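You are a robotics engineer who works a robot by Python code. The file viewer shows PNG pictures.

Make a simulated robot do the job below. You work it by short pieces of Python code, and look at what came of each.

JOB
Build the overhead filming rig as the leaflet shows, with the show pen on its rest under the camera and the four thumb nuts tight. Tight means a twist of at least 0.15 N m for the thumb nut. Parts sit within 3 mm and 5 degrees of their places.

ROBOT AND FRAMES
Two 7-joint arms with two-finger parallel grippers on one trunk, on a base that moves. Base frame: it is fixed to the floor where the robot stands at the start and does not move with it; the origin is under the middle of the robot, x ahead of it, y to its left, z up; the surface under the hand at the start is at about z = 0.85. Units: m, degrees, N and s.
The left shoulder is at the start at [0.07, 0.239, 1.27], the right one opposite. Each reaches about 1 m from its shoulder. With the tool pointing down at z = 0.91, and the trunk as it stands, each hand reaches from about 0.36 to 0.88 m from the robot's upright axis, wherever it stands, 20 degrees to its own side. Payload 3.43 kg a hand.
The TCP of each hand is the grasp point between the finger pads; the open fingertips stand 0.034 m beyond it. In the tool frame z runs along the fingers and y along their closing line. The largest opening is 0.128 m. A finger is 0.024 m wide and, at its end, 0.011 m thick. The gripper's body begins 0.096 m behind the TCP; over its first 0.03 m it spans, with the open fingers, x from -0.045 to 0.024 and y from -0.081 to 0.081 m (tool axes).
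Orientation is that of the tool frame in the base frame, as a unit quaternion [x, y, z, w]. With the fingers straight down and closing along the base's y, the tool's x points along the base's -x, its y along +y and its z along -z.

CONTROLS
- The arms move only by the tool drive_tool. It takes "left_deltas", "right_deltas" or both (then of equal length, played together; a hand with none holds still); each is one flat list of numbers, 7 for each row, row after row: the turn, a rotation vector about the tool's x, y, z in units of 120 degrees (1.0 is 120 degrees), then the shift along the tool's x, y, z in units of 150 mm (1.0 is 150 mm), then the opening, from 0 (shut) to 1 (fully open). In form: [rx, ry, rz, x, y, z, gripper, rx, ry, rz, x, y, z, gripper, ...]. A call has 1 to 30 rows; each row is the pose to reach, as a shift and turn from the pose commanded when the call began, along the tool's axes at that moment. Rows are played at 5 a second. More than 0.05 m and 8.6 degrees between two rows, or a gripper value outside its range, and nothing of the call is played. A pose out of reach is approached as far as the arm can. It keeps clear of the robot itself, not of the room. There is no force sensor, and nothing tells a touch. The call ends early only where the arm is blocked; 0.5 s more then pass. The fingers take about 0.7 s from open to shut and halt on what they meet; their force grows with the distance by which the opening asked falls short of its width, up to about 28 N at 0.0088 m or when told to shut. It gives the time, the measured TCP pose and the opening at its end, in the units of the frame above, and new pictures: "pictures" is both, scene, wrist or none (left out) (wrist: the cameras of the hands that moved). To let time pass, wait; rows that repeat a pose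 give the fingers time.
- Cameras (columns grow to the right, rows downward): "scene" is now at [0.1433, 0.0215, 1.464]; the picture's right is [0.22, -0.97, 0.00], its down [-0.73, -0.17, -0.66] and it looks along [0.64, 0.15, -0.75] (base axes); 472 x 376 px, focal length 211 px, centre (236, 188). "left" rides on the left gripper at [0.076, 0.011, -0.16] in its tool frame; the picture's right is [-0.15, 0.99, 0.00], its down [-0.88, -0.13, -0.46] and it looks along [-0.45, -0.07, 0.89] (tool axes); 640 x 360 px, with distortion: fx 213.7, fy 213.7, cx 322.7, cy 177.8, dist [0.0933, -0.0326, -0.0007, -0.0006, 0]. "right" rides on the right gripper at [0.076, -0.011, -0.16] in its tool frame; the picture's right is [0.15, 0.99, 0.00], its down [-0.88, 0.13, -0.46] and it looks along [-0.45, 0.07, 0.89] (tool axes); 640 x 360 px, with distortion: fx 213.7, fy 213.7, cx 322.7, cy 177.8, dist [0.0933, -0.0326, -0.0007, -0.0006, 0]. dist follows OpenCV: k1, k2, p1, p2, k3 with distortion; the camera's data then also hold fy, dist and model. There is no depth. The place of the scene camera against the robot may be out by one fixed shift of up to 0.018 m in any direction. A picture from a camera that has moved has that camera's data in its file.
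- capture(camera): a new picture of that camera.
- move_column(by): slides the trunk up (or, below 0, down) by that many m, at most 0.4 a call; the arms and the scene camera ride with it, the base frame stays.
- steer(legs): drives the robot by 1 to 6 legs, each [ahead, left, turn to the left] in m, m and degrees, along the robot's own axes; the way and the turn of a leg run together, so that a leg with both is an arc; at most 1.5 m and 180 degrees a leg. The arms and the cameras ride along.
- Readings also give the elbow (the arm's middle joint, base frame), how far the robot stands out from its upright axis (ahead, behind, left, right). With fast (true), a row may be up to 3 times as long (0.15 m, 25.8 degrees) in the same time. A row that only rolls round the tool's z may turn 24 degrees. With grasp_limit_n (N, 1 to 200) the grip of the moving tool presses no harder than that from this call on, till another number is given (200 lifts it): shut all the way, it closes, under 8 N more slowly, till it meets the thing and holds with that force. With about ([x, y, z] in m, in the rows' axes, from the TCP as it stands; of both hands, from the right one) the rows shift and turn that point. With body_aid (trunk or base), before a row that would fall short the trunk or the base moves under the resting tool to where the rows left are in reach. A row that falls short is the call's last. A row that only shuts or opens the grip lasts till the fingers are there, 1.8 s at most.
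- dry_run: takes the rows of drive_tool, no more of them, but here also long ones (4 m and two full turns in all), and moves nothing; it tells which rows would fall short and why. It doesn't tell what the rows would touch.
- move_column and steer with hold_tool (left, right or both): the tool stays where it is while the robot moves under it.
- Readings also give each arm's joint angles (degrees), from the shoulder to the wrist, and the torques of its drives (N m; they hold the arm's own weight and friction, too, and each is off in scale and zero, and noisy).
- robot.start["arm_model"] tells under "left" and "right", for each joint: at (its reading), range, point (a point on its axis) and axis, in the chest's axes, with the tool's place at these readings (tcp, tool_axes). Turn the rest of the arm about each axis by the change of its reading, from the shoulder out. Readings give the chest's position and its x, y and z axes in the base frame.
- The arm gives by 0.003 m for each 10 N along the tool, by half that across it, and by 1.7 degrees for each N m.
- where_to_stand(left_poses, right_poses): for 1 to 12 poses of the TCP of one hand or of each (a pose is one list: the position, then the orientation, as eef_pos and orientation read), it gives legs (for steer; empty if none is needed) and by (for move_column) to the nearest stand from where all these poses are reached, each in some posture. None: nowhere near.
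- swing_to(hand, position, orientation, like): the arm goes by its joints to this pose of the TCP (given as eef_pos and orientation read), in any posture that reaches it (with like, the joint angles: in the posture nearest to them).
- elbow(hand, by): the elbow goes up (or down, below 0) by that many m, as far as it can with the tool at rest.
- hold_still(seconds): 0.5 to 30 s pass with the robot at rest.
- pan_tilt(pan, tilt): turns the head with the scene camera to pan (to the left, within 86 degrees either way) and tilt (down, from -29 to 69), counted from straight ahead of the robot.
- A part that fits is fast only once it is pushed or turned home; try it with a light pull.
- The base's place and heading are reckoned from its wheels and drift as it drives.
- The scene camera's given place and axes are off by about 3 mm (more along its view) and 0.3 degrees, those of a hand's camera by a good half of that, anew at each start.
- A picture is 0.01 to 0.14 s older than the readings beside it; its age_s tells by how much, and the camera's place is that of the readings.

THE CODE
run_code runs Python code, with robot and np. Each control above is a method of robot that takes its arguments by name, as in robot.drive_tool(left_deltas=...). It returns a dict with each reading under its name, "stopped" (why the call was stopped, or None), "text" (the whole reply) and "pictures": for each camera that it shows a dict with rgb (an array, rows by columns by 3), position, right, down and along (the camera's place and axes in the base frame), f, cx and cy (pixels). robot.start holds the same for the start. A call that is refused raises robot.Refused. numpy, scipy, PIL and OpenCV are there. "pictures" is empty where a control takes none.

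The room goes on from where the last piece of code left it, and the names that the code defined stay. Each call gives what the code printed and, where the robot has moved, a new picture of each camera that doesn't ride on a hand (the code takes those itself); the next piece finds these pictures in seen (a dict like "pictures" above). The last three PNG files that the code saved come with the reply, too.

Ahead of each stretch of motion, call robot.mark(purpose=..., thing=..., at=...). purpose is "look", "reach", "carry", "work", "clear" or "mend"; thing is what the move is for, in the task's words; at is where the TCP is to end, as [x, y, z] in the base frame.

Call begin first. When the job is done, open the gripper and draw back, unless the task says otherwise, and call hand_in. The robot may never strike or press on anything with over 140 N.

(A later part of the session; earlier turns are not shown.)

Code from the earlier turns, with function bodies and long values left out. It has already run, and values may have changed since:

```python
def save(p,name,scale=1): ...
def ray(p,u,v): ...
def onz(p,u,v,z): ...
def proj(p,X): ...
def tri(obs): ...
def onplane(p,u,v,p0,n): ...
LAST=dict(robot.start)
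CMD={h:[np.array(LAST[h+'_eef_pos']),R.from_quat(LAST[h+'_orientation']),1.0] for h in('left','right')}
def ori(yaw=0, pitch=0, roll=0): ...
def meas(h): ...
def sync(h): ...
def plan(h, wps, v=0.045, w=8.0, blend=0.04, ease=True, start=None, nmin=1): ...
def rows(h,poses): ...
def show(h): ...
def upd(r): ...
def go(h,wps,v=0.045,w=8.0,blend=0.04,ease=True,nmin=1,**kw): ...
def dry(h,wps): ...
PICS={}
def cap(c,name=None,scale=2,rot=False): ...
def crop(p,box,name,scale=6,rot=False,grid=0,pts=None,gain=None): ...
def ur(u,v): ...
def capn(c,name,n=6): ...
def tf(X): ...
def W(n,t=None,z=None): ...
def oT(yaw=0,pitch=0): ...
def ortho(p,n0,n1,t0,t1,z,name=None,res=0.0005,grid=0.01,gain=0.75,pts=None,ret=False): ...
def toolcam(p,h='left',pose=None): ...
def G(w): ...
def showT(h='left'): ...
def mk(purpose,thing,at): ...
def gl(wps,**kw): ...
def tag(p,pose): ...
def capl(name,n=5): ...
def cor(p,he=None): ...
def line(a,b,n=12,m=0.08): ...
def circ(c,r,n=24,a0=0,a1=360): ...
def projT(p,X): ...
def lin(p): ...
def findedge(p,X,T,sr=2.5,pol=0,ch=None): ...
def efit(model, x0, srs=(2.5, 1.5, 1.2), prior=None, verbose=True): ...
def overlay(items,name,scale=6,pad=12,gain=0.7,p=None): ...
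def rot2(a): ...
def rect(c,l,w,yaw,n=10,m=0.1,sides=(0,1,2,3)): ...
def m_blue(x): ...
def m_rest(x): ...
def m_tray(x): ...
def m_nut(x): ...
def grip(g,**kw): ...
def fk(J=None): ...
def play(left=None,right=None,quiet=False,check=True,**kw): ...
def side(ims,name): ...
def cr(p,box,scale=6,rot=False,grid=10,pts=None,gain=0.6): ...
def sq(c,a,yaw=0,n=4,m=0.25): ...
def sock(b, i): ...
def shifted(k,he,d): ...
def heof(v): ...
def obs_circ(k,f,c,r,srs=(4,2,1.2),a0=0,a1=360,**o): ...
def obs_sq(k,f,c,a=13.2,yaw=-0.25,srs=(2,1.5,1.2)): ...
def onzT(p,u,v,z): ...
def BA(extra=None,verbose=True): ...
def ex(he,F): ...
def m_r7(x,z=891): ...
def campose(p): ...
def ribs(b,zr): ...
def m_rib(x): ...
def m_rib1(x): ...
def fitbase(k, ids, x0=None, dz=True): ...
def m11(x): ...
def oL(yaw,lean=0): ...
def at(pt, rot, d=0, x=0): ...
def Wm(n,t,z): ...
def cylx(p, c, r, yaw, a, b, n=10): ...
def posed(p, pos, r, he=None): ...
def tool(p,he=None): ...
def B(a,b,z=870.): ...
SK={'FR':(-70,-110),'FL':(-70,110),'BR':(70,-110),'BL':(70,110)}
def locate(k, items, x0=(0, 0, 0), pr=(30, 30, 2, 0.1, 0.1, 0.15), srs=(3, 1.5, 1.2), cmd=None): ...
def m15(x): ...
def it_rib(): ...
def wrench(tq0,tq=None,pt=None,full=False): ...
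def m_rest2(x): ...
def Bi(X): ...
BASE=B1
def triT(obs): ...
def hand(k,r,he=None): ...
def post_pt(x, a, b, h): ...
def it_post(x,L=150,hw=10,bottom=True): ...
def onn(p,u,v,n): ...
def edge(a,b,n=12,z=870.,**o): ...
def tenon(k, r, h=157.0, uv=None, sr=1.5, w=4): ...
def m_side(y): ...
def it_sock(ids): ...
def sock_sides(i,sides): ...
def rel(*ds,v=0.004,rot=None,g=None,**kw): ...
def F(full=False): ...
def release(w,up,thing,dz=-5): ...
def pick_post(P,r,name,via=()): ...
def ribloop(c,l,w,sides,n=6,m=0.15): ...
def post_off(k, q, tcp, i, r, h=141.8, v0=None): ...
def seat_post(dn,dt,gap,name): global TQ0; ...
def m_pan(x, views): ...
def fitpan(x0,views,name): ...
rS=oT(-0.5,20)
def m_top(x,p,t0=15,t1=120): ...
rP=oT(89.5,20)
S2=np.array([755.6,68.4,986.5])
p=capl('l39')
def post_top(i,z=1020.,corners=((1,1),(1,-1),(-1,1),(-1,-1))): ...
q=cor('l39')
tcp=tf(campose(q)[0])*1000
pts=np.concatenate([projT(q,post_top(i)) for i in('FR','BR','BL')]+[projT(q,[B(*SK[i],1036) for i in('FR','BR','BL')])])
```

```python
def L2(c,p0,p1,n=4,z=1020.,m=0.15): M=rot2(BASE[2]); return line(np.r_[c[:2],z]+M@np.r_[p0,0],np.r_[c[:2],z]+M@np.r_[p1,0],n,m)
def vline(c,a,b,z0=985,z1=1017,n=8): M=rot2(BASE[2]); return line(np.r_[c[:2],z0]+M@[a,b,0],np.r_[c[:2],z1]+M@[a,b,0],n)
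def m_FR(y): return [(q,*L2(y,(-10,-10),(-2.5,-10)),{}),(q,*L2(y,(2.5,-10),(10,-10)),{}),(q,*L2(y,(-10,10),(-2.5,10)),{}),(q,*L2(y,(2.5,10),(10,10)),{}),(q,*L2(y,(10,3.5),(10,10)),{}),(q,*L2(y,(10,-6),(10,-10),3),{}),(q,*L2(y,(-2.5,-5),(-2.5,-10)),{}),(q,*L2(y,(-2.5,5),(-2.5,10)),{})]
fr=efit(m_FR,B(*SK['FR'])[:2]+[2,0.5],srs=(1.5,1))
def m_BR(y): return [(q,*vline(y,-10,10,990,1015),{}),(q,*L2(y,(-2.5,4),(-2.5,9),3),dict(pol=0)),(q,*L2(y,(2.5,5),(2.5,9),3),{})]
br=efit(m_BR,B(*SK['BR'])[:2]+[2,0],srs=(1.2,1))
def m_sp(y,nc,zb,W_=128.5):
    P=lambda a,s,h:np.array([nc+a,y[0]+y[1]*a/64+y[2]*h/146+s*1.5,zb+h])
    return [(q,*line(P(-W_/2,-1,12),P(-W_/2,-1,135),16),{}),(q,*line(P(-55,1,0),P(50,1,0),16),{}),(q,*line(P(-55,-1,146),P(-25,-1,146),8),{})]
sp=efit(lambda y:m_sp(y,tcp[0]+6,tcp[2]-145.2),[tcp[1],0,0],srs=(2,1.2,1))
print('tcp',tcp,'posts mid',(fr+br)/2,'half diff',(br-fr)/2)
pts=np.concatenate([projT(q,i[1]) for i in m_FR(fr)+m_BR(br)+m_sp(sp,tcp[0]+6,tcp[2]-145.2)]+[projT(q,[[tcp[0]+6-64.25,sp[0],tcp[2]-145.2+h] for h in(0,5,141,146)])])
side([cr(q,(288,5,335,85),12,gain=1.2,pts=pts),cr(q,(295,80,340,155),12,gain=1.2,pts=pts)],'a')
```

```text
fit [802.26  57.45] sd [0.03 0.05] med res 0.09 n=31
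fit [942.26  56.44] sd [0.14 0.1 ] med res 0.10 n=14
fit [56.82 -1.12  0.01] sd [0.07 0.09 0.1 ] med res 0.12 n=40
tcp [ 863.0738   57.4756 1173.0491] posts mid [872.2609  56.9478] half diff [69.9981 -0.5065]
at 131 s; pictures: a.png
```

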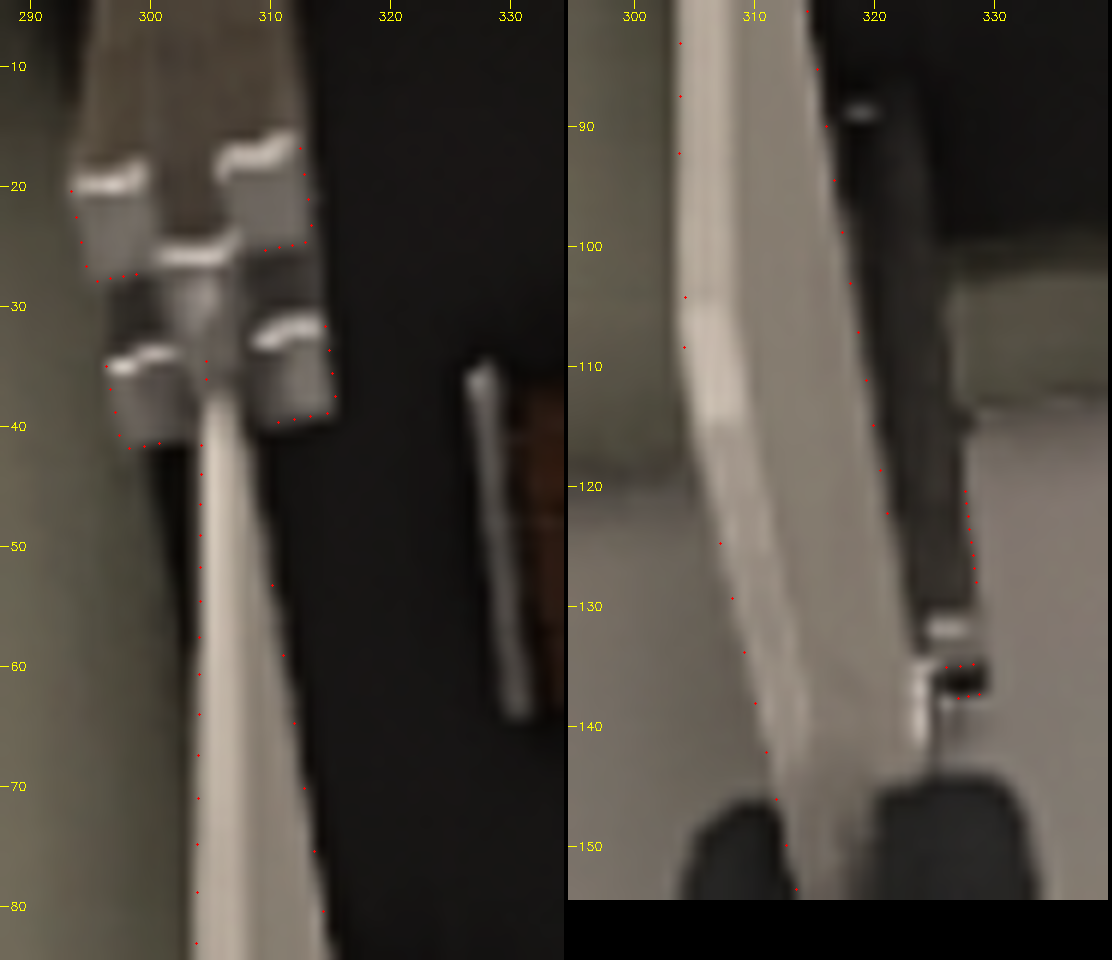

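```python
TQ0=list(LAST['left_joint torques'])
mk('work','side panel',CMD['left'][0]+Wm(3.2,0.1,-158))
rS1=oT(0.05,20)
rel((3.2,0.05,-2),(3.2,0.05,-17),v=0.004,rot=rS1); F()
p=capl('l40'); print((tf(campose(p)[0])*1000).round(1))
side([cr(p,(288,15,335,95),10,gain=1.2),cr(p,(295,80,340,160),10,gain=1.2)],'a')
```

```text
T pos [ 867.    56.7 1157.3] cmd [ 867.6   57.8 1153.9] rot err [ 0.12  0.03 -0.25] w 0.0024 J [107.4, 60.2, -108.8, 106.4, -102.3, 78.8, -103.8] tq [21.85, -4.31, 12.78, -2.18, -1.14, 0.0, 0.0] elbow [0.6542 0.3695 1.4117] chest z 1.3493 t 133.1
force [0.7 0.5 1.2]
[ 866.5   57.1 1155.6]
at 133 s; pictures: scene, a.png
```

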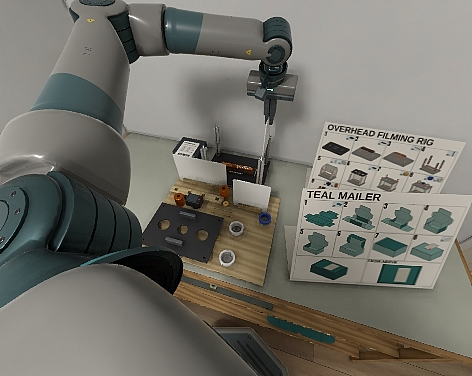

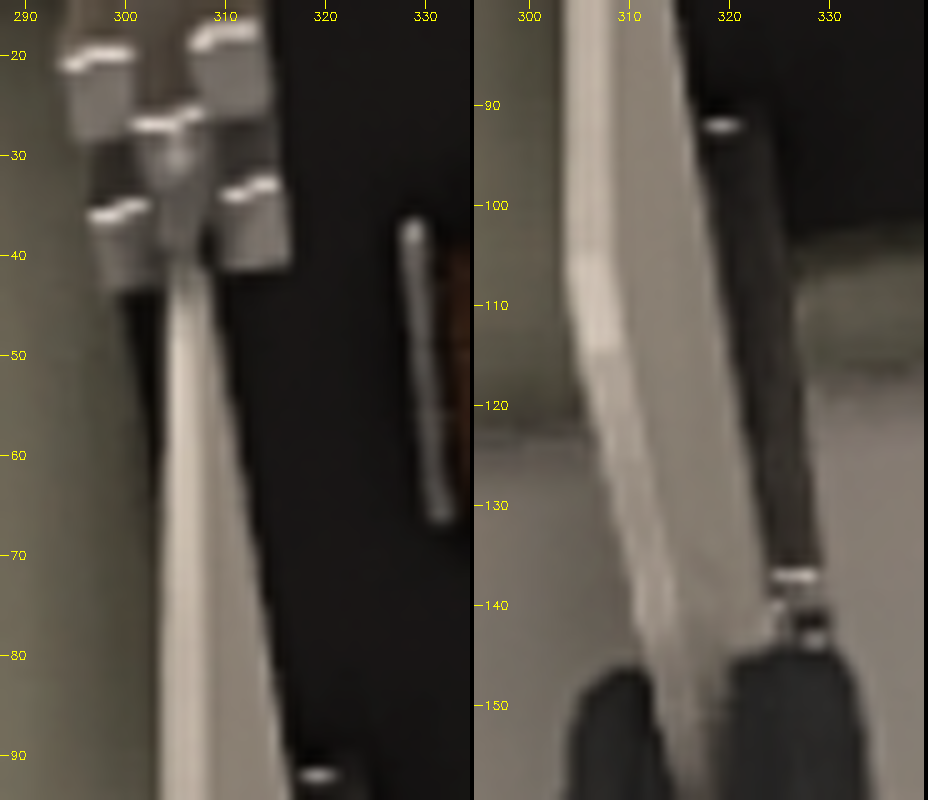

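```python
def zc(): return tf(CMD['left'][0])[2]*1000
rel((0,0,1020-zc()),v=0.015); F()
TQ0=list(LAST['left_joint torques'])
rel((0,0,-13),v=0.004); F()
p=capl('l41'); print((tf(campose(p)[0])*1000).round(1))
side([cr(p,(270,15,360,235),5,gain=1.0)],'a')
```

```text
T pos [ 866.6   56.4 1023.7] cmd [ 867.6   57.8 1020. ] rot err [-0.    0.13 -0.27] w 0.0024 J [95.8, 58.3, -114.3, 104.2, -112.8, 66.3, -97.8] tq [22.47, -2.15, 12.31, -2.43, -1.29, -0.32, -0.03] elbow [0.667  0.3513 1.3608] chest z 1.3494 t 135.8
force [1.8 0.7 0.9]
T pos [ 865.8   56.9 1017.1] cmd [ 867.6   57.8 1007. ] rot err [-0.    0.13 -0.27] w 0.0024 J [94.8, 58.1, -114.3, 103.6, -113.4, 65.6, -97.7] tq [14.67, -1.04, 8.07, -1.53, -0.38, -0.4, 0.06] elbow [0.6676 0.3544 1.3552] chest z 1.3489 t 137.1
force [ -0.3  -0.3 -12.4]
[ 865.9   57.  1017. ]
at 137 s; pictures: scene, a.png
```

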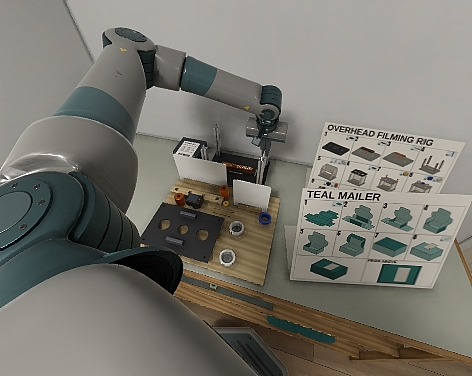

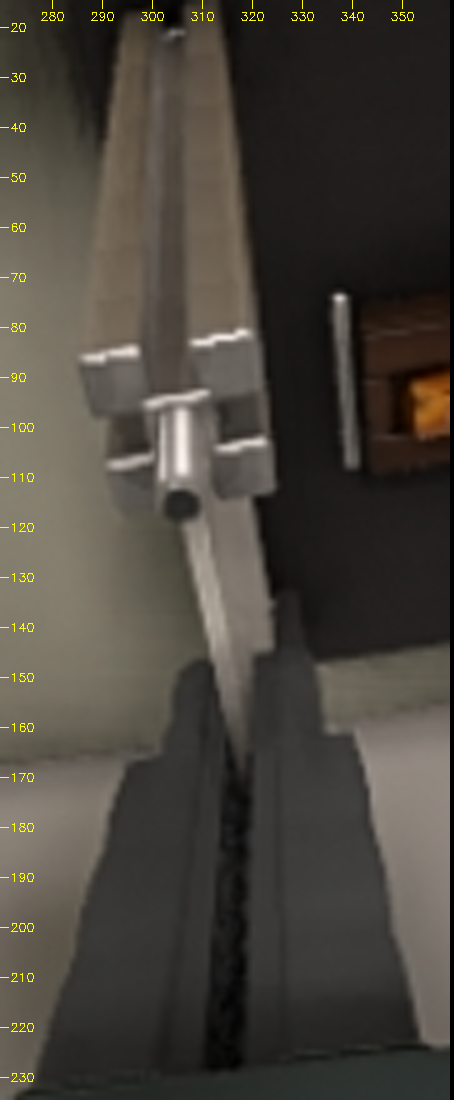

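```python
rel((0,0,11),v=0.005); F()
p=capl('l42'); print((tf(campose(p)[0])*1000).round(1))
```

```text
T pos [ 866.5   57.8 1019.4] cmd [ 867.6   57.8 1018. ] rot err [-0.    0.13 -0.27] w 0.0024 J [95.1, 58.4, -114.1, 104.1, -113.3, 66.1, -97.7] tq [23.99, -1.3, 13.15, -2.6, -1.2, 0.2, -0.03] elbow [0.6697 0.3572 1.3583] chest z 1.3485 t 138.4
force [-1.9  2.2  4.3]
[ 866.6   56.4 1019.2]
at 138 s; pictures: scene
```

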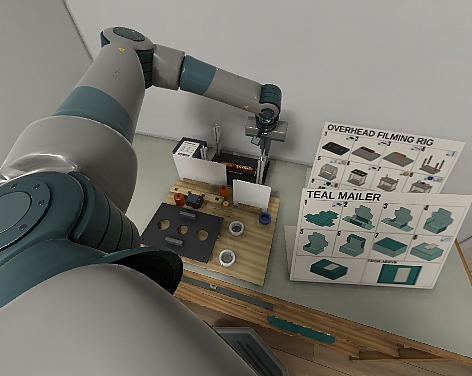

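```python
rel((0,0,-17),v=0.005); F()
p=capl('l43'); print((tf(campose(p)[0])*1000).round(1))
rel((0,0,17),v=0.006); F()
p=capl('l44'); print((tf(campose(p)[0])*1000).round(1))
side([cr(k,(270,15,360,235),4,gain=1.0) for k in('l41','l42','l43','l44')],'a')
```

```text
T pos [ 866.7   56.7 1016.3] cmd [ 867.6   57.8 1001. ] rot err [-0.03 -0.1  -0.04] w 0.0024 J [94.4, 58.0, -113.9, 103.4, -113.8, 65.7, -97.6] tq [9.41, -2.67, 4.95, -1.02, 0.19, -0.85, 0.1] elbow [0.6704 0.3527 1.3546] chest z 1.3483 t 139.9
force [  0.9  -2.9 -22.8]
[ 865.8   56.1 1017.2]
T pos [ 867.4   57.2 1020.7] cmd [ 867.6   57.8 1018. ] rot err [-0.12 -0.1  -0.17] w 0.0024 J [94.9, 58.6, -113.6, 104.5, -113.9, 66.4, -97.4] tq [23.03, -0.31, 12.17, -1.6, -0.7, 0.26, -0.03] elbow [0.666  0.358  1.3555] chest z 1.35 t 141.3
force [-4.2  2.8  3.5]
[ 866.    56.6 1021.7]
at 141 s; pictures: scene, a.png
```

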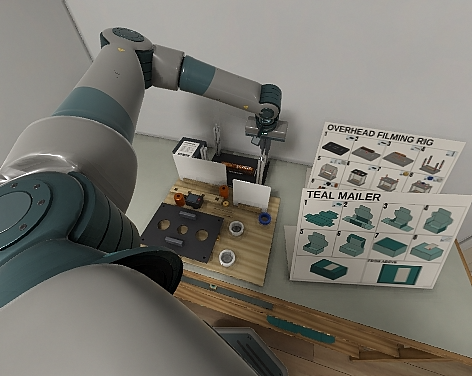

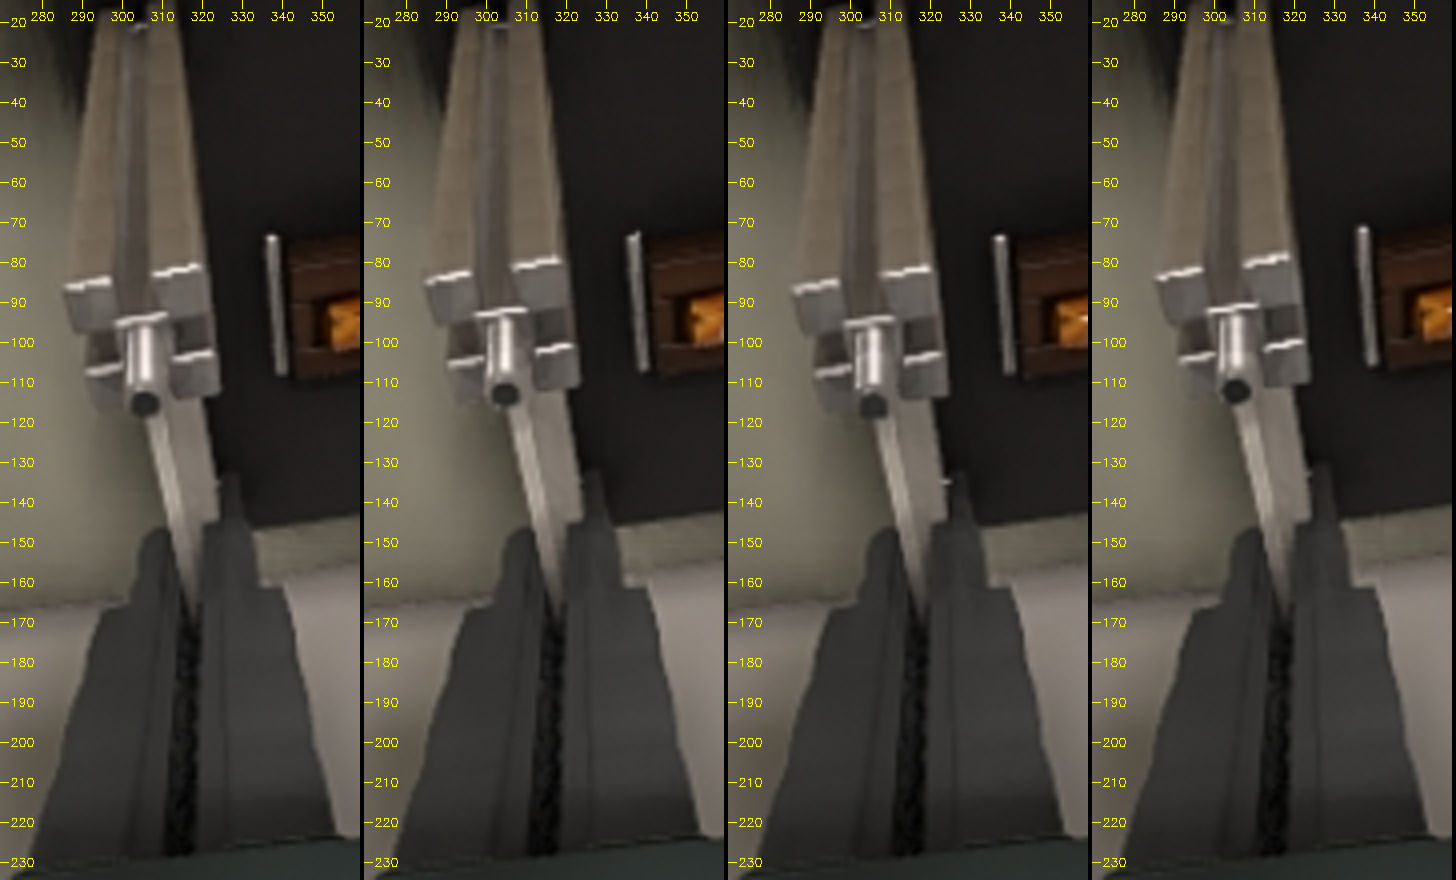

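```python
rel((0,0,-7),v=0.005)
up=release(0.022,65,'side panel',dz=1)
S1=np.array([695.4,68.4,986.5])
mk('reach','side panel',at(S1,rP,18))
gl([(up,rS1),(Wm(760,70,1085),oT(60,18)),(at(S1+[0,0,62],rP,18),rP),(at(S1+[0,0,25],rP,18),rP),(at(S1,rP,18),rP)],blend=0.025)
p=capl('l45'); print((tf(campose(p)[0])*1000).round(1))
side([cr(p,(280,0,360,240),4,gain=1.0),cr('l38',(280,0,360,240),4,gain=1.0)],'a')
```

```text
T pos [ 866.3   56.2 1016.9] cmd [ 867.6   57.8 1011. ] rot err [-0.12 -0.1  -0.17] w 0.0024 J [94.4, 58.3, -113.6, 104.0, -114.2, 66.1, -97.3] tq [20.79, -1.69, 11.51, -2.23, -0.76, -0.29, -0.03] elbow [0.6695 0.3552 1.355 ] chest z 1.3495 t 142.4
T pos [ 694.1   62.1 1004.7] cmd [ 695.3   62.2 1003.4] rot err [-0.29 -0.32 -0.13] w 0.0223 J [88.7, 51.1, -109.4, 115.9, -98.8, 91.9, 4.9] tq [21.75, 1.35, 10.72, 0.1, -0.31, 0.49, -0.02] elbow [0.6873 0.3057 1.3375] chest z 1.3542 t 147.4
[ 694.6   62.6 1004.1]
at 147 s; pictures: scene, a.png
```

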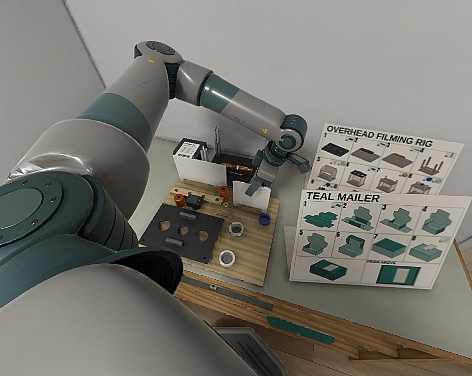

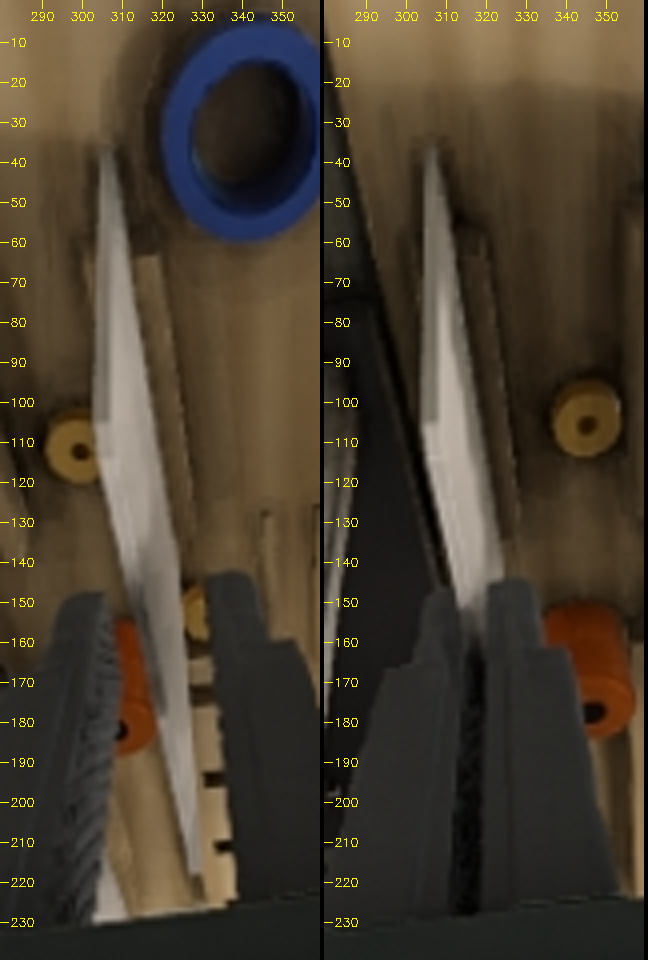

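```python
grip(0); p=capl('l46'); TG=tf(campose(p)[0])*1000; print(TG)
rS=oT(-0.2,20)
mk('carry','side panel',at(B(0,110,997),rS,18))
gl([(at(S1+[0,0,30],rP,18),rP),(at(S1+[8,5,195],rP,18),rP),(at(B(-25,90,1182),oT(12,20),18),oT(12,20)),(at(B(1,111,1178),rS,18),rS),(at(B(1,111,1166),rS,18),rS)],v=0.04,blend=0.025)
p=capl('l47'); q=p; tcp=tf(campose(p)[0])*1000; print(tcp)
pts=np.concatenate([projT(q,post_top(i)) for i in('FL','BL')])
side([cr(q,(288,0,335,80),12,gain=1.2,pts=pts),cr(q,(295,80,340,155),12,gain=1.2,pts=pts)],'a')
```

```text
T pos [ 693.6   62.3 1004.6] cmd [ 695.3   62.2 1003.4] rot err [-0.29 -0.32 -0.13] w 0.0021 J [88.7, 51.2, -109.4, 116.0, -98.8, 91.9, 5.0] tq [22.02, 0.48, 11.0, 0.25, -0.27, 0.65, -0.01] elbow [0.6872 0.3037 1.339 ] chest z 1.3542 t 148.0
[ 694.1995   62.8117 1004.0511]
T pos [ 865.8  278.  1184.6] cmd [ 867.4  277.7 1182.9] rot err [-0.18 -0.35 -0.17] w 0.0021 J [113.7, 85.7, -106.7, 106.5, -101.8, 82.6, -130.4] tq [11.91, -8.65, 13.1, -1.61, -0.59, -0.11, -0.01] elbow [0.5422 0.5124 1.37  ] chest z 1.3523 t 152.5
[ 865.8313  277.7542 1184.6518]
at 153 s; pictures: scene, a.png
```

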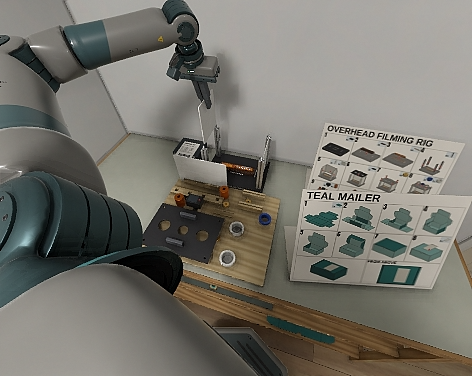

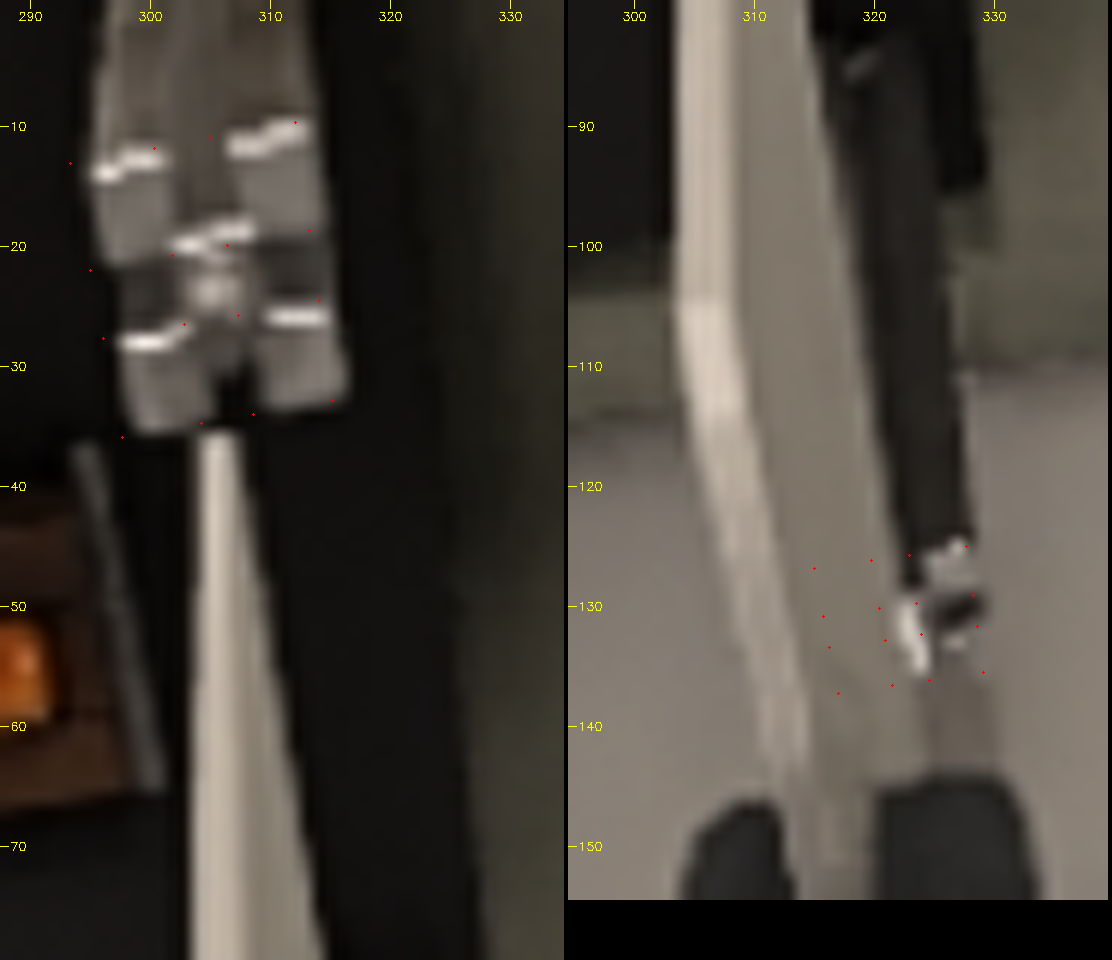

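```python
fr=efit(m_FR,B(*SK['FL'])[:2]+[0,1.3],srs=(1.5,1))
br=efit(m_BR,B(*SK['BL'])[:2]+[0,1],srs=(1.2,1))
sp=efit(lambda y:m_sp(y,tcp[0]+5.8,tcp[2]-145),[tcp[1],0,0],srs=(2,1.2,1))
print('tcp',tcp,'posts mid',(fr+br)/2,'half diff',(br-fr)/2)
print('corner now',onzT(q,305.5,35.3,tcp[2]-145+5)-tcp)
q0=cor('l39'); t0=tf(campose(q0)[0])*1000; print('top chamfer start, first panel',onzT(q0,305.5,105,t0[2]-4.2)-t0,'now',onzT(q,305.5,104.5,tcp[2]-4)-tcp)
```

```text
fit [802.53 278.73] sd [0.05 0.06] med res 0.11 n=31
fit [942.06 277.3 ] sd [0.14 0.09] med res 0.10 n=14
fit [276.81  -0.5    0.41] sd [0.07 0.1  0.11] med res 0.13 n=40
tcp [ 865.8313  277.7542 1184.6518] posts mid [872.2987 278.0188] half diff [69.7646 -0.7144]
corner now [ -58.8839   -0.3622 -140.    ]
top chamfer start, first panel [-57.6447  -0.0055  -4.2   ] now [-58.0776  -0.2507  -4.    ]
at 153 s; pictures: none, as the robot has not moved
```

```python
TQ0=list(LAST['left_joint torques'])
mk('work','side panel',CMD['left'][0]+Wm(0.9,1.1,-168))
rS1=oT(-0.3,20)
rel((0.9,1.1,-10),(0.9,1.1,-29),v=0.006,rot=rS1); f=F()
p=capl('l48'); print((tf(campose(p)[0])*1000).round(1))
if f[2]>-5:
    rel((0,0,1020-zc()),v=0.015); f=F()
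    TQ0=list(LAST['left_joint torques'])
    rel((0,0,-12),v=0.004); F()
    p=capl('l49'); print((tf(campose(p)[0])*1000).round(1))
side([cr(k,(270,15,360,235),5,gain=1.0) for k in('l48','l49','l41') if k in PICS],'a')
```

```text
T pos [ 868.3  279.1 1155.7] cmd [ 868.3  278.8 1153.9] rot err [-0.27  0.22 -0.43] w 0.0021 J [110.6, 85.9, -107.9, 106.1, -102.9, 78.9, -130.2] tq [12.4, -8.09, 13.06, -2.01, -0.96, -0.37, -0.05] elbow [0.5405 0.5148 1.3637] chest z 1.3523 t 154.3
force [ 2.   0.5 -0.4]
[ 868.5  277.4 1155. ]
T pos [ 867.7  278.4 1022.4] cmd [ 868.3  278.8 1020. ] rot err [-0.28  0.11 -0.32] w 0.0021 J [95.9, 83.6, -114.2, 103.7, -111.1, 59.6, -123.6] tq [13.19, -2.72, 12.81, -2.01, -1.16, -0.48, 0.06] elbow [0.5526 0.5035 1.3516] chest z 1.3574 t 156.8
force [0.4 3.3 2.7]
T pos [ 867.7  278.6 1016.5] cmd [ 868.3  278.8 1008. ] rot err [-0.05  0.01 -0.28] w 0.0021 J [94.9, 83.0, -114.4, 103.0, -111.5, 58.7, -123.3] tq [7.9, -2.45, 8.32, -1.51, -0.38, -0.19, 0.07] elbow [0.5554 0.5006 1.3538] chest z 1.3587 t 158.3
force [ -0.2  -0.8 -11.3]
[ 868.8  278.  1015.5]
at 158 s; pictures: scene, a.png
```

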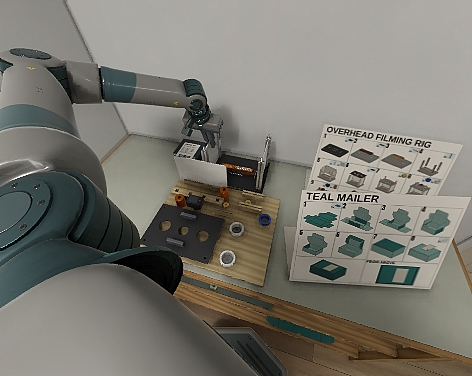

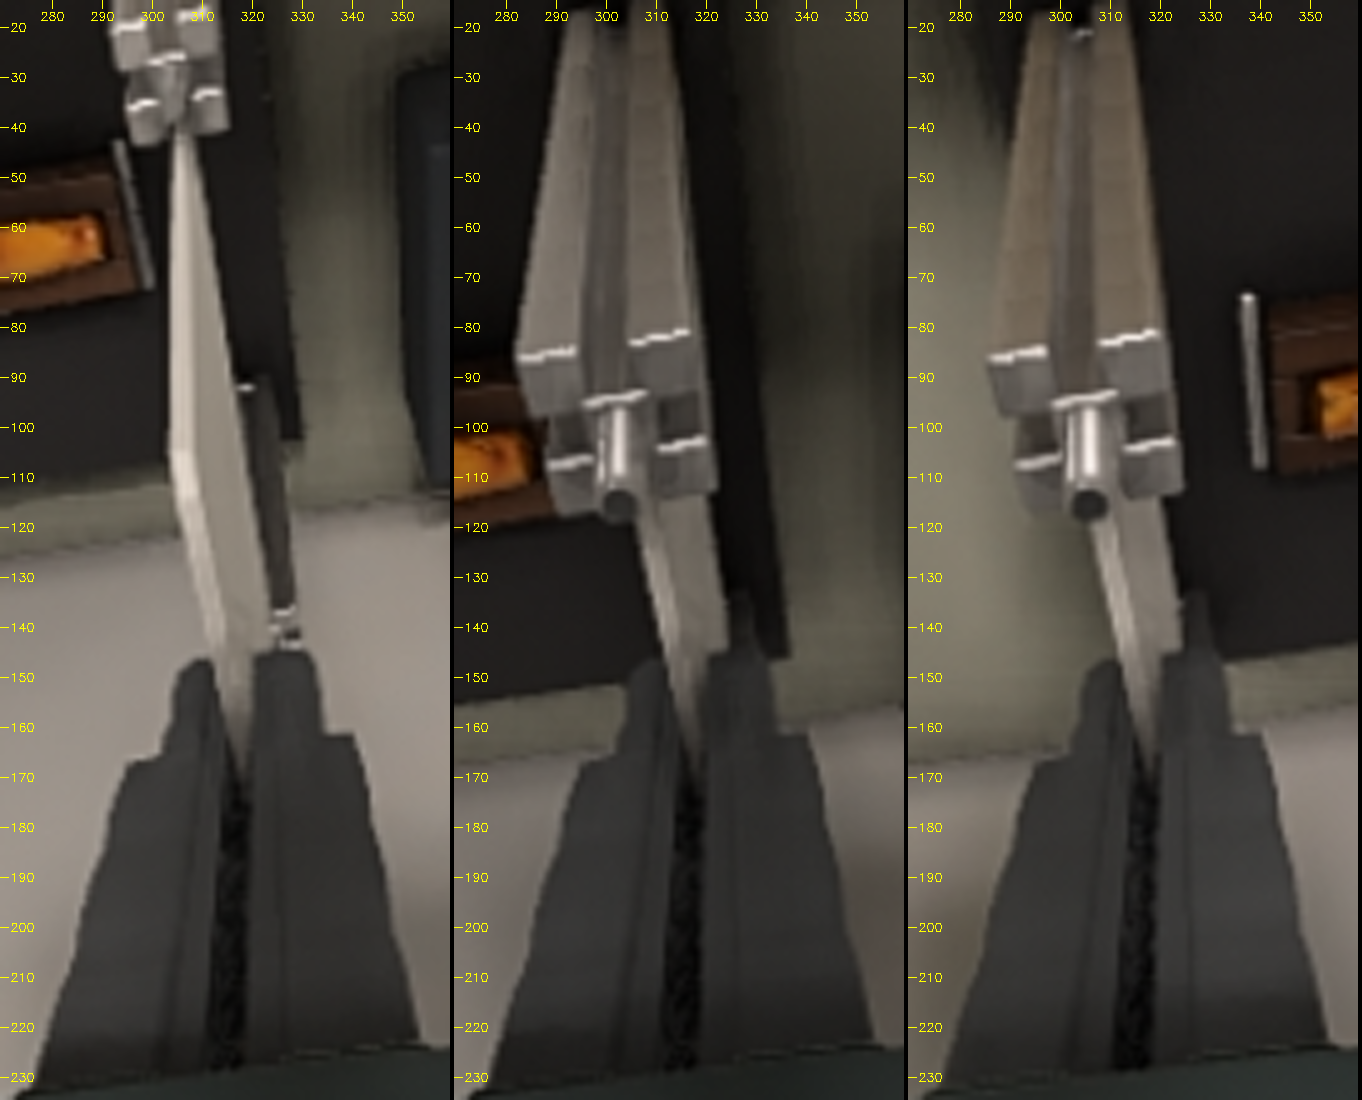

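```python
up=release(0.018,65,'side panel',dz=5)
rB=oT(89.6,15); BK=np.array([757,279.5,986.5])
mk('reach','back panel',at(BK,rB,18))
gl([(up,rS1),(Wm(800,277,1090),oT(55,15)),(at(BK+[0,0,80],rB,18),rB),(at(BK+[0,0,40],rB,18),rB)],blend=0.025)
p=capl('l50'); tcp=tf(campose(p)[0])*1000; print(tcp)
def m_top(x,p,t0=185,t1=340):
    P=lambda t,s:np.array([x[0]+x[1]*(t-279.5)/104+s*x[2],t,1006.])
    return [(p,*line(P(t0,1),P(t1,1),16),{}),(p,*line(P(t1-35,-1),P(t1,-1),8),{})]
xx=efit(lambda x:m_top(x,p),[757,0.7,1.5],srs=(2.5,1.2))
side([cr(p,(270,0,370,240),5,gain=1.1,pts=np.concatenate([projT(p,i[1]) for i in m_top(xx,p)]))],'a')
```

```text
T pos [ 757.5  274.9 1047.6] cmd [ 757.   274.8 1043.9] rot err [ 0.09 -0.18 -0.38] w 0.0183 J [100.9, 80.2, -115.4, 113.3, -101.6, 89.0, -27.5] tq [13.06, -3.58, 11.41, -0.96, -0.46, 0.4, 0.02] elbow [0.5718 0.4871 1.3598] chest z 1.3557 t 163.8
[ 756.9893  273.2352 1046.45  ]
fit [757.34  -3.02  -0.97] sd [0.33 1.09 0.54] med res 0.43 n=18
at 164 s; pictures: scene, a.png
```

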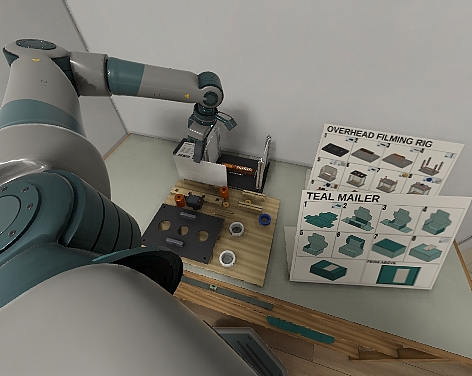

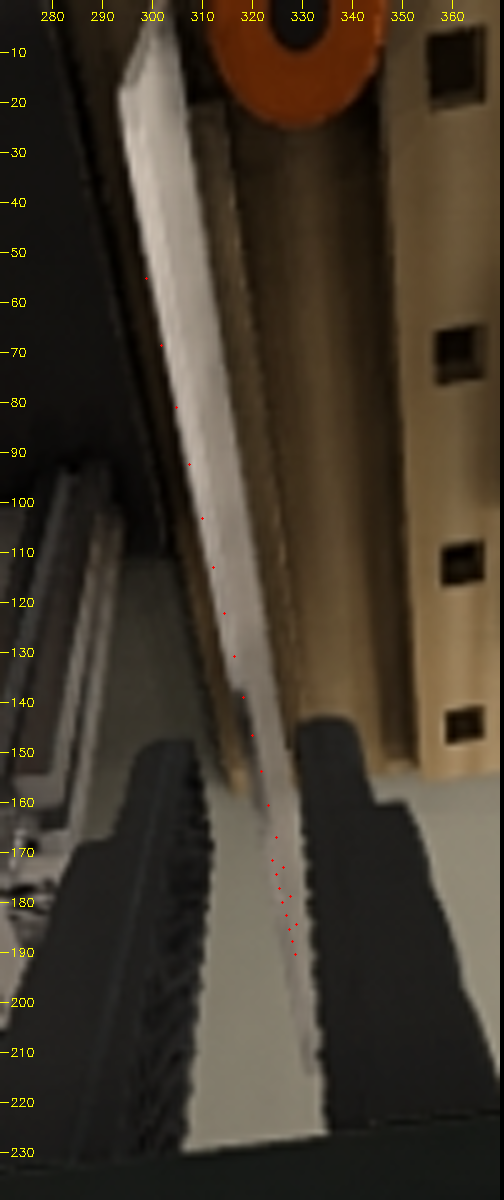

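```python
xx=efit(lambda x:[(p,*line([x[0]+1.5+x[1]*(185-279.5)/104,185,1006],[x[0]+1.5+x[1]*(265-279.5)/104,265,1006],16),dict())],[757,0.7],srs=(2,1.2))
print('near',onzT(p,295.8,17.3,1001),'far',onzT(p,331.3,214.5,1006))
```

```text
fit [757.48   1.21] sd [0.04 0.07] med res 0.04 n=16
near [ 756.1064  177.5503 1001.    ] far [ 759.2912  382.3443 1006.    ]
at 164 s; pictures: none, as the robot has not moved
```

```python
BK=np.array([757.5,280.5,986.5])
mk('reach','back panel',at(BK,rB,18))
gl([(at(BK,rB,18),rB)],v=0.02)
grip(0); p=capl('l51'); TG=tf(campose(p)[0])*1000; print(TG)
mk('carry','back panel',at(B(70,0,997),rB,18))
gl([(at(BK+[0,0,30],rB,18),rB),(at(BK+[0,-5,200],rB,18),rB),(at(B(55,5,1184),rB,18),rB),(at(B(69.5,0,1180),rB,18),rB),(at(B(69.5,0,1166),rB,18),rB)],v=0.04,blend=0.02)
p=capl('l52'); q=p; tcp=tf(campose(p)[0])*1000; print(tcp)
pts=np.concatenate([projT(q,post_top(i)) for i in('BR','BL')])
side([cr('l51',(280,0,345,160),6,gain=1.2),cr(q,(280,0,325,80),12,gain=1.2,pts=pts),cr(q,(295,80,340,160),12,gain=1.2,pts=pts)],'a')
side([cr(q,(0,0,640,360),2,grid=20,gain=1)],'b')
```

```text
T pos [ 757.7  275.6 1005.9] cmd [ 757.5  275.8 1003.9] rot err [ 0.09 -0.18 -0.38] w 0.0183 J [96.1, 78.8, -116.7, 111.5, -104.2, 83.5, -26.4] tq [14.34, -1.4, 11.51, -0.64, -0.38, 0.55, -0.02] elbow [0.5764 0.4792 1.3517] chest z 1.3557 t 165.6
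T pos [ 757.6  275.6 1006. ] cmd [ 757.5  275.8 1003.9] rot err [0.16 0.01 0.13] w 0.0022 J [96.0, 78.7, -116.7, 111.2, -103.8, 83.6, -26.3] tq [13.52, -2.61, 11.53, -0.87, -0.43, 0.33, 0.04] elbow [0.5823 0.4791 1.3521] chest z 1.3557 t 166.1
[ 758.1267  274.7238 1005.5758]
T pos [ 940.   158.6 1185.5] cmd [ 941.   161.4 1183.4] rot err [-0.07 -0.25  0.1 ] w 0.0022 J [106.1, 52.9, -108.2, 71.7, -89.9, 98.4, -44.8] tq [25.42, -5.16, 11.56, -2.64, -0.49, 0.38, -0.05] elbow [0.6742 0.3201 1.4215] chest z 1.3526 t 169.3
[ 941.5664  158.8193 1184.3732]
at 169 s; pictures: scene, a.png, b.png
```

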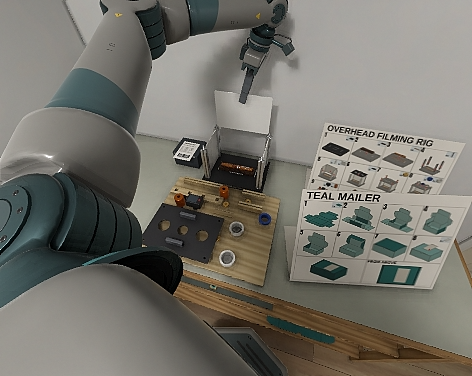

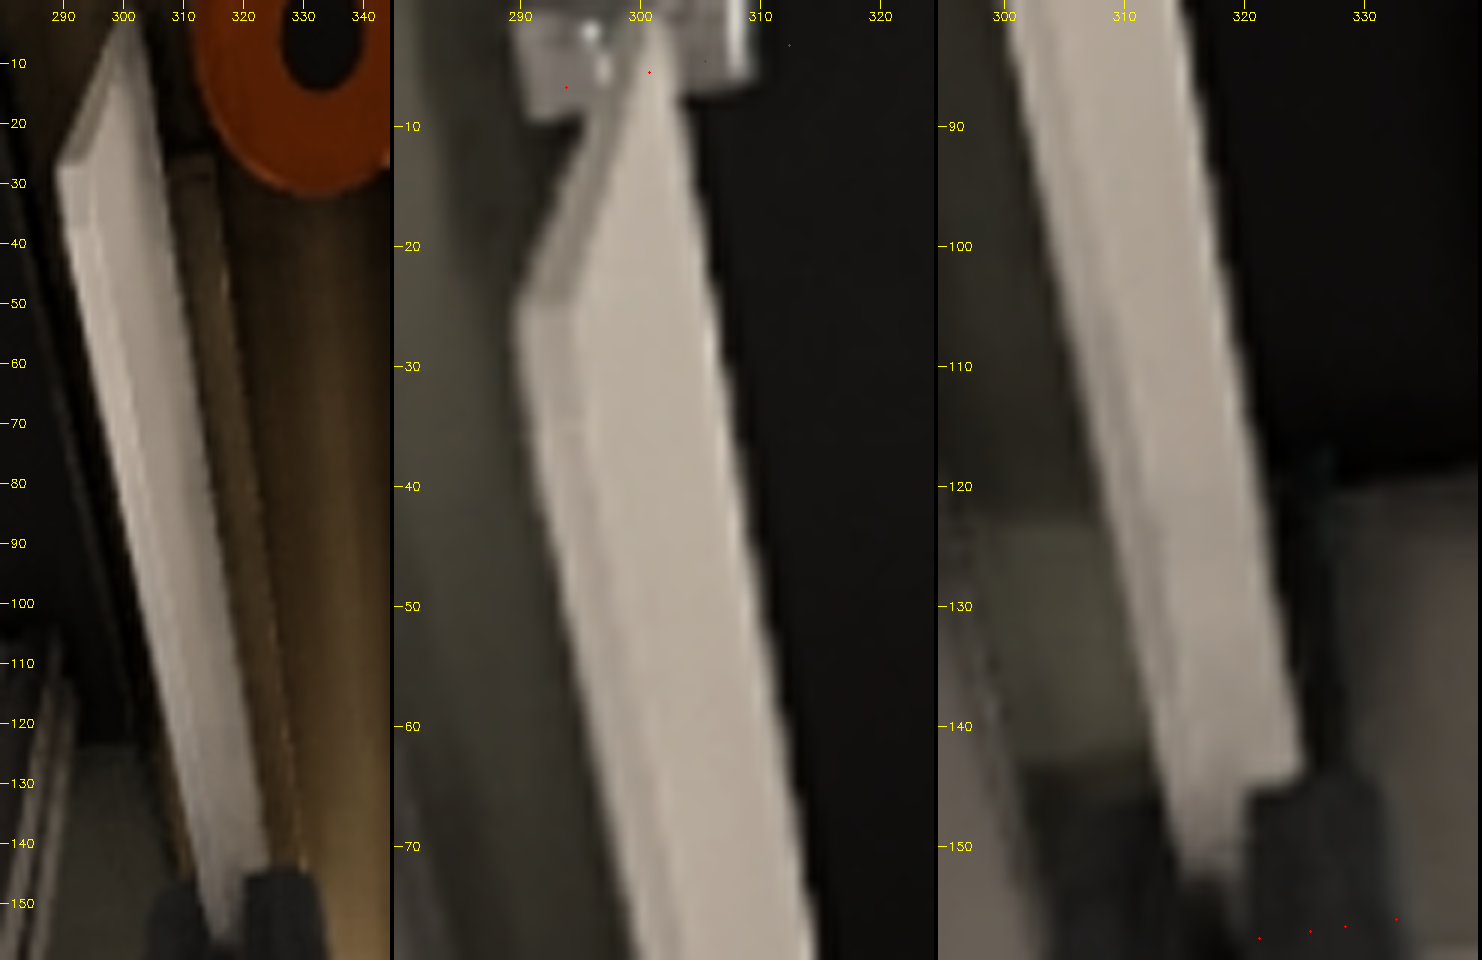

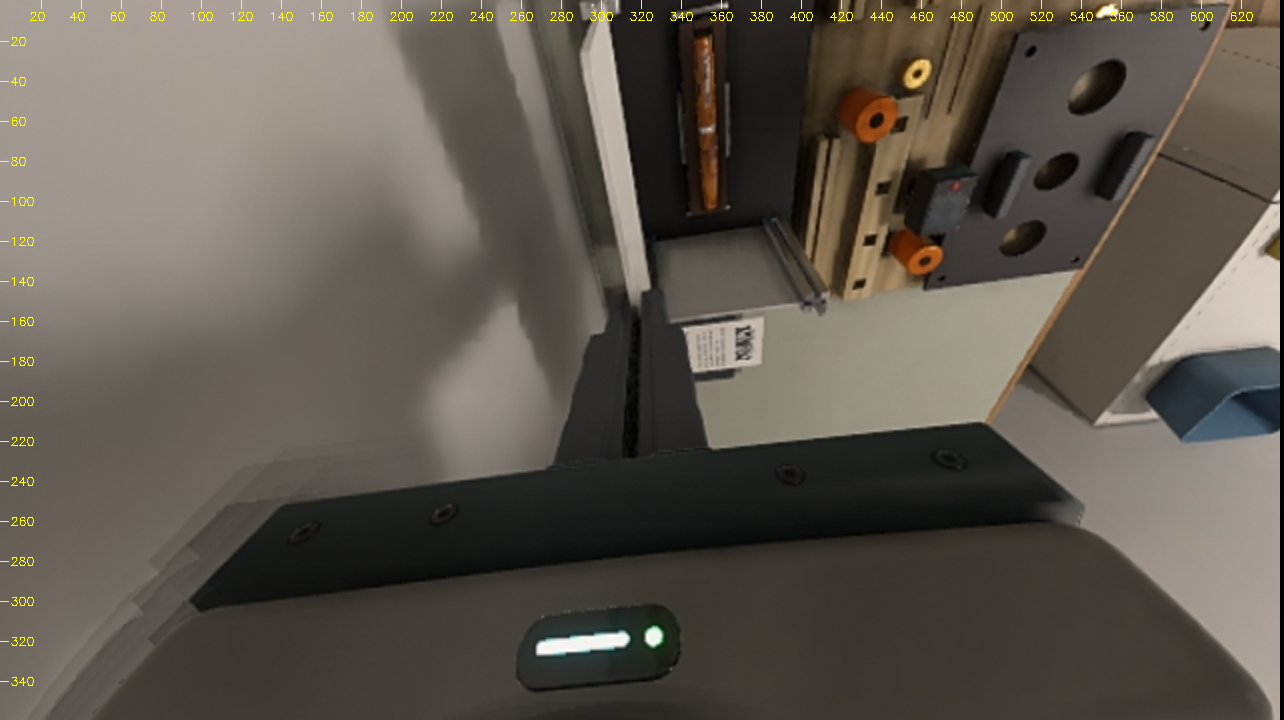

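```python
def m_b1(y): return [(q,*L2(y,(10,10),(4,10),5),{}),(q,*L2(y,(-10,10),(-4,10),5),{}),(q,*L2(y,(10,9),(10,4),4),{}),(q,*L2(y,(-10,9),(-10,4),4),{})]
b1=efit(m_b1,B(*SK['BR'])[:2]+[2.5,2],srs=(1.5,1))
def m_b2(y): return [(q,*vline([y[0],278],-10,-10,900,975,14),{})]
b2=efit(m_b2,[943.5],srs=(2,1))
def m_b3(y): return [(q,*vline(y,-10,-10,920,1012,14),{}),(q,*L2(y,(-10,10),(-10,-10),6),{})]
def m_bp(y,tc,zb,W_=209):
    P=lambda a,s,h:np.array([y[0]+y[1]*a/104+y[2]*h/146+s*1.5,tc+a,zb+h])
    return [(q,*line(P(-W_/2,1,70),P(-W_/2,1,135),10),{}),(q,*line(P(-95,-1,0),P(90,-1,0),24),{}),(q,*line(P(-95,1,146),P(-40,1,146),12),{})]
Xn=onzT(q,292.2,25.2,tcp[2]-145.5+141); print('near edge',Xn,'in hand',Xn-tcp,'at the grasp',onzT('l51',291.4,27,1001)-TG)
bp=efit(lambda y:m_bp(y,Xn[1]+104.5,tcp[2]-145.5),[tcp[0],0.7,0],srs=(2,1.2,1))
print(b1,b2,bp)
pts=np.concatenate([projT(q,i[1]) for i in m_b1(b1)+m_b2(b2)+m_bp(bp,Xn[1]+104.5,tcp[2]-145.5)]+[projT(q,post_top('FL')+[2.5,2,0])])
side([cr(q,(280,0,325,80),12,gain=1.0,pts=pts),cr(q,(295,80,340,160),12,gain=0.6,pts=pts),cr(q,(390,130,425,165),12,gain=0.8,pts=pts)],'a')
```

```text
fit [944.2   57.77] sd [0.07 0.06] med res 0.11 n=16
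fit [946.77] sd [0.15] med res 0.14 n=14
near edge [ 940.5778   61.7346 1179.8732] in hand [ -0.9887 -97.0847  -4.5   ] at the grasp [ -0.2796 -96.4408  -4.5758]
fit [942.43   0.61  -1.42] sd [0.05 0.07 0.07] med res 0.09 n=44
[944.1982  57.767 ] [946.7708] [942.4267   0.6098  -1.4157]
at 169 s; pictures: a.png
```

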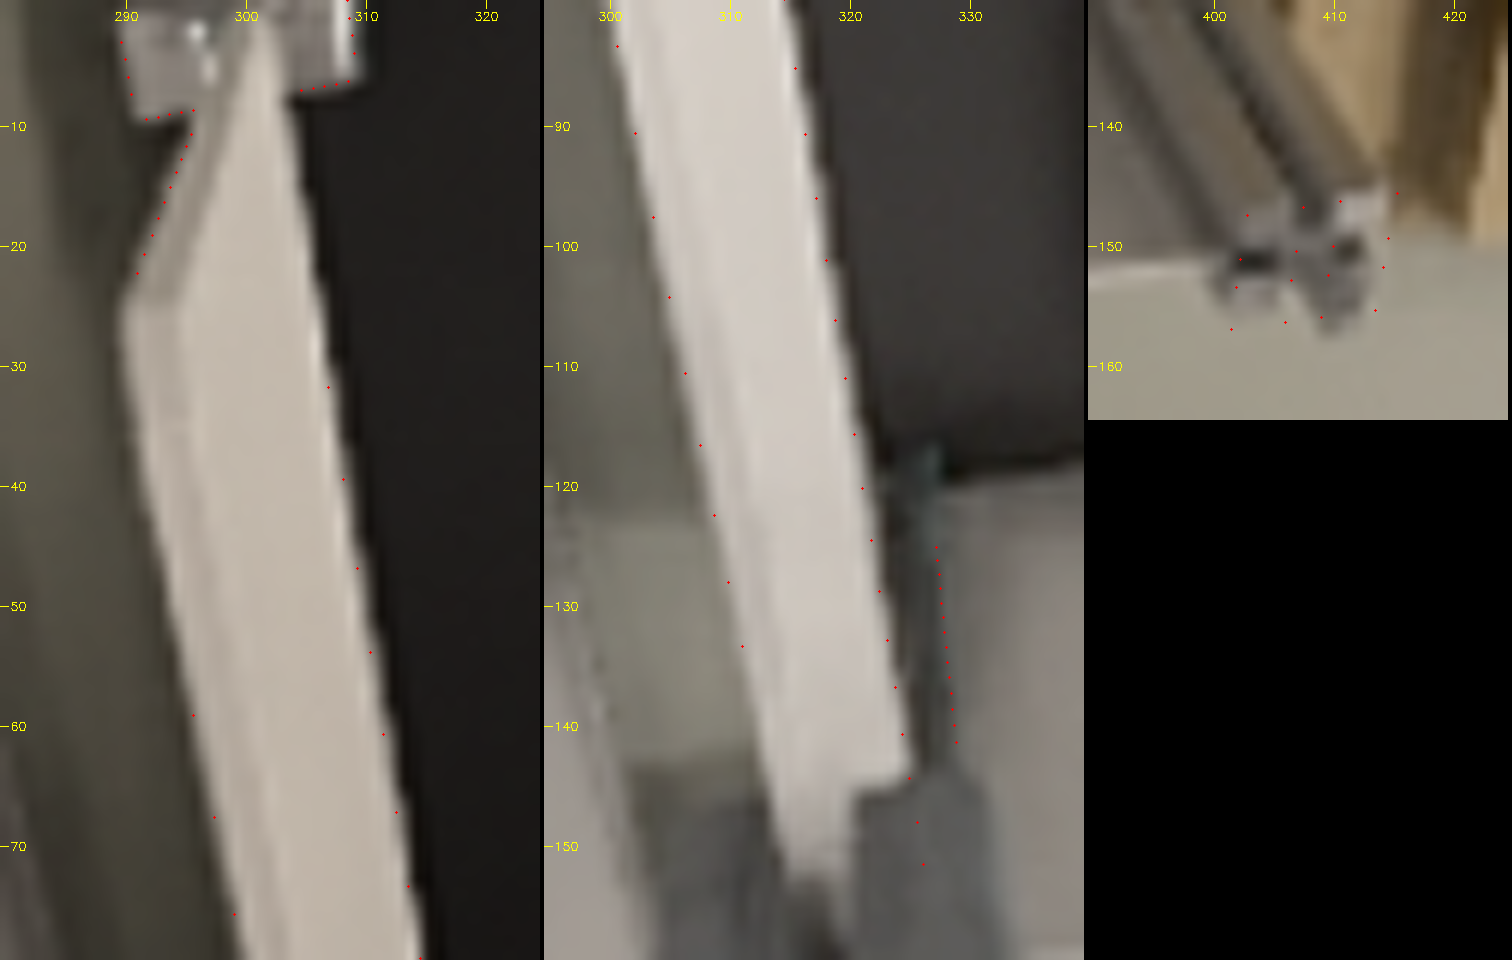

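```python
sc=capn('scene','s5',6)
def m_hp(qq,y,W_=209):
    # y: dn, slope, lean, dt, dz, rot(deg, + = far end up), half thickness
    def P(a,s,h):
        th=np.radians(y[5]); a2=a; h2=h-130
        return np.array([y[0]+y[1]*a/104+y[2]*h/146+s*y[6],7.5+y[3]+a2*np.cos(th)-h2*np.sin(th),-15.5+y[4]+a2*np.sin(th)+h2*np.cos(th)])
    return [(qq,*line(P(-W_/2,1,70),P(-W_/2,1,135),10),{}),(qq,*line(P(-85,-1,0),P(90,-1,0),24),{}),(qq,*line(P(-95,1,146),P(-35,1,146),16),{}),(qq,*line(P(-W_/2,1,141),P(-W_/2,-1,141),3,0.3),{})],P
for k in('l51','l52'):
    qq=hand(k,rB)
    y=efit(lambda y:m_hp(qq,y)[0],[0,0.7,0,0,0,0,1.5],prior=[1,1,.3,2,10,2,.05],srs=(2,1.2,1))
side([cr(sc,(200,60,290,200),7,gain=1.0),cr('l51',(280,0,330,160),6,gain=1.2),cr('l52',(280,0,330,160),6,gain=1.2)],'a')
```

```text
fit [ 0.9   1.32 -0.08  0.87 -3.39 -0.13  1.49] sd [0.12 0.07 0.14 0.26 2.27 0.09 0.03] med res 0.07 n=58
fit [ 0.57  0.97 -0.15  0.61 -8.15 -0.42  1.49] sd [0.12 0.06 0.15 0.27 2.49 0.09 0.02] med res 0.06 n=58
at 169 s; pictures: a.png
```

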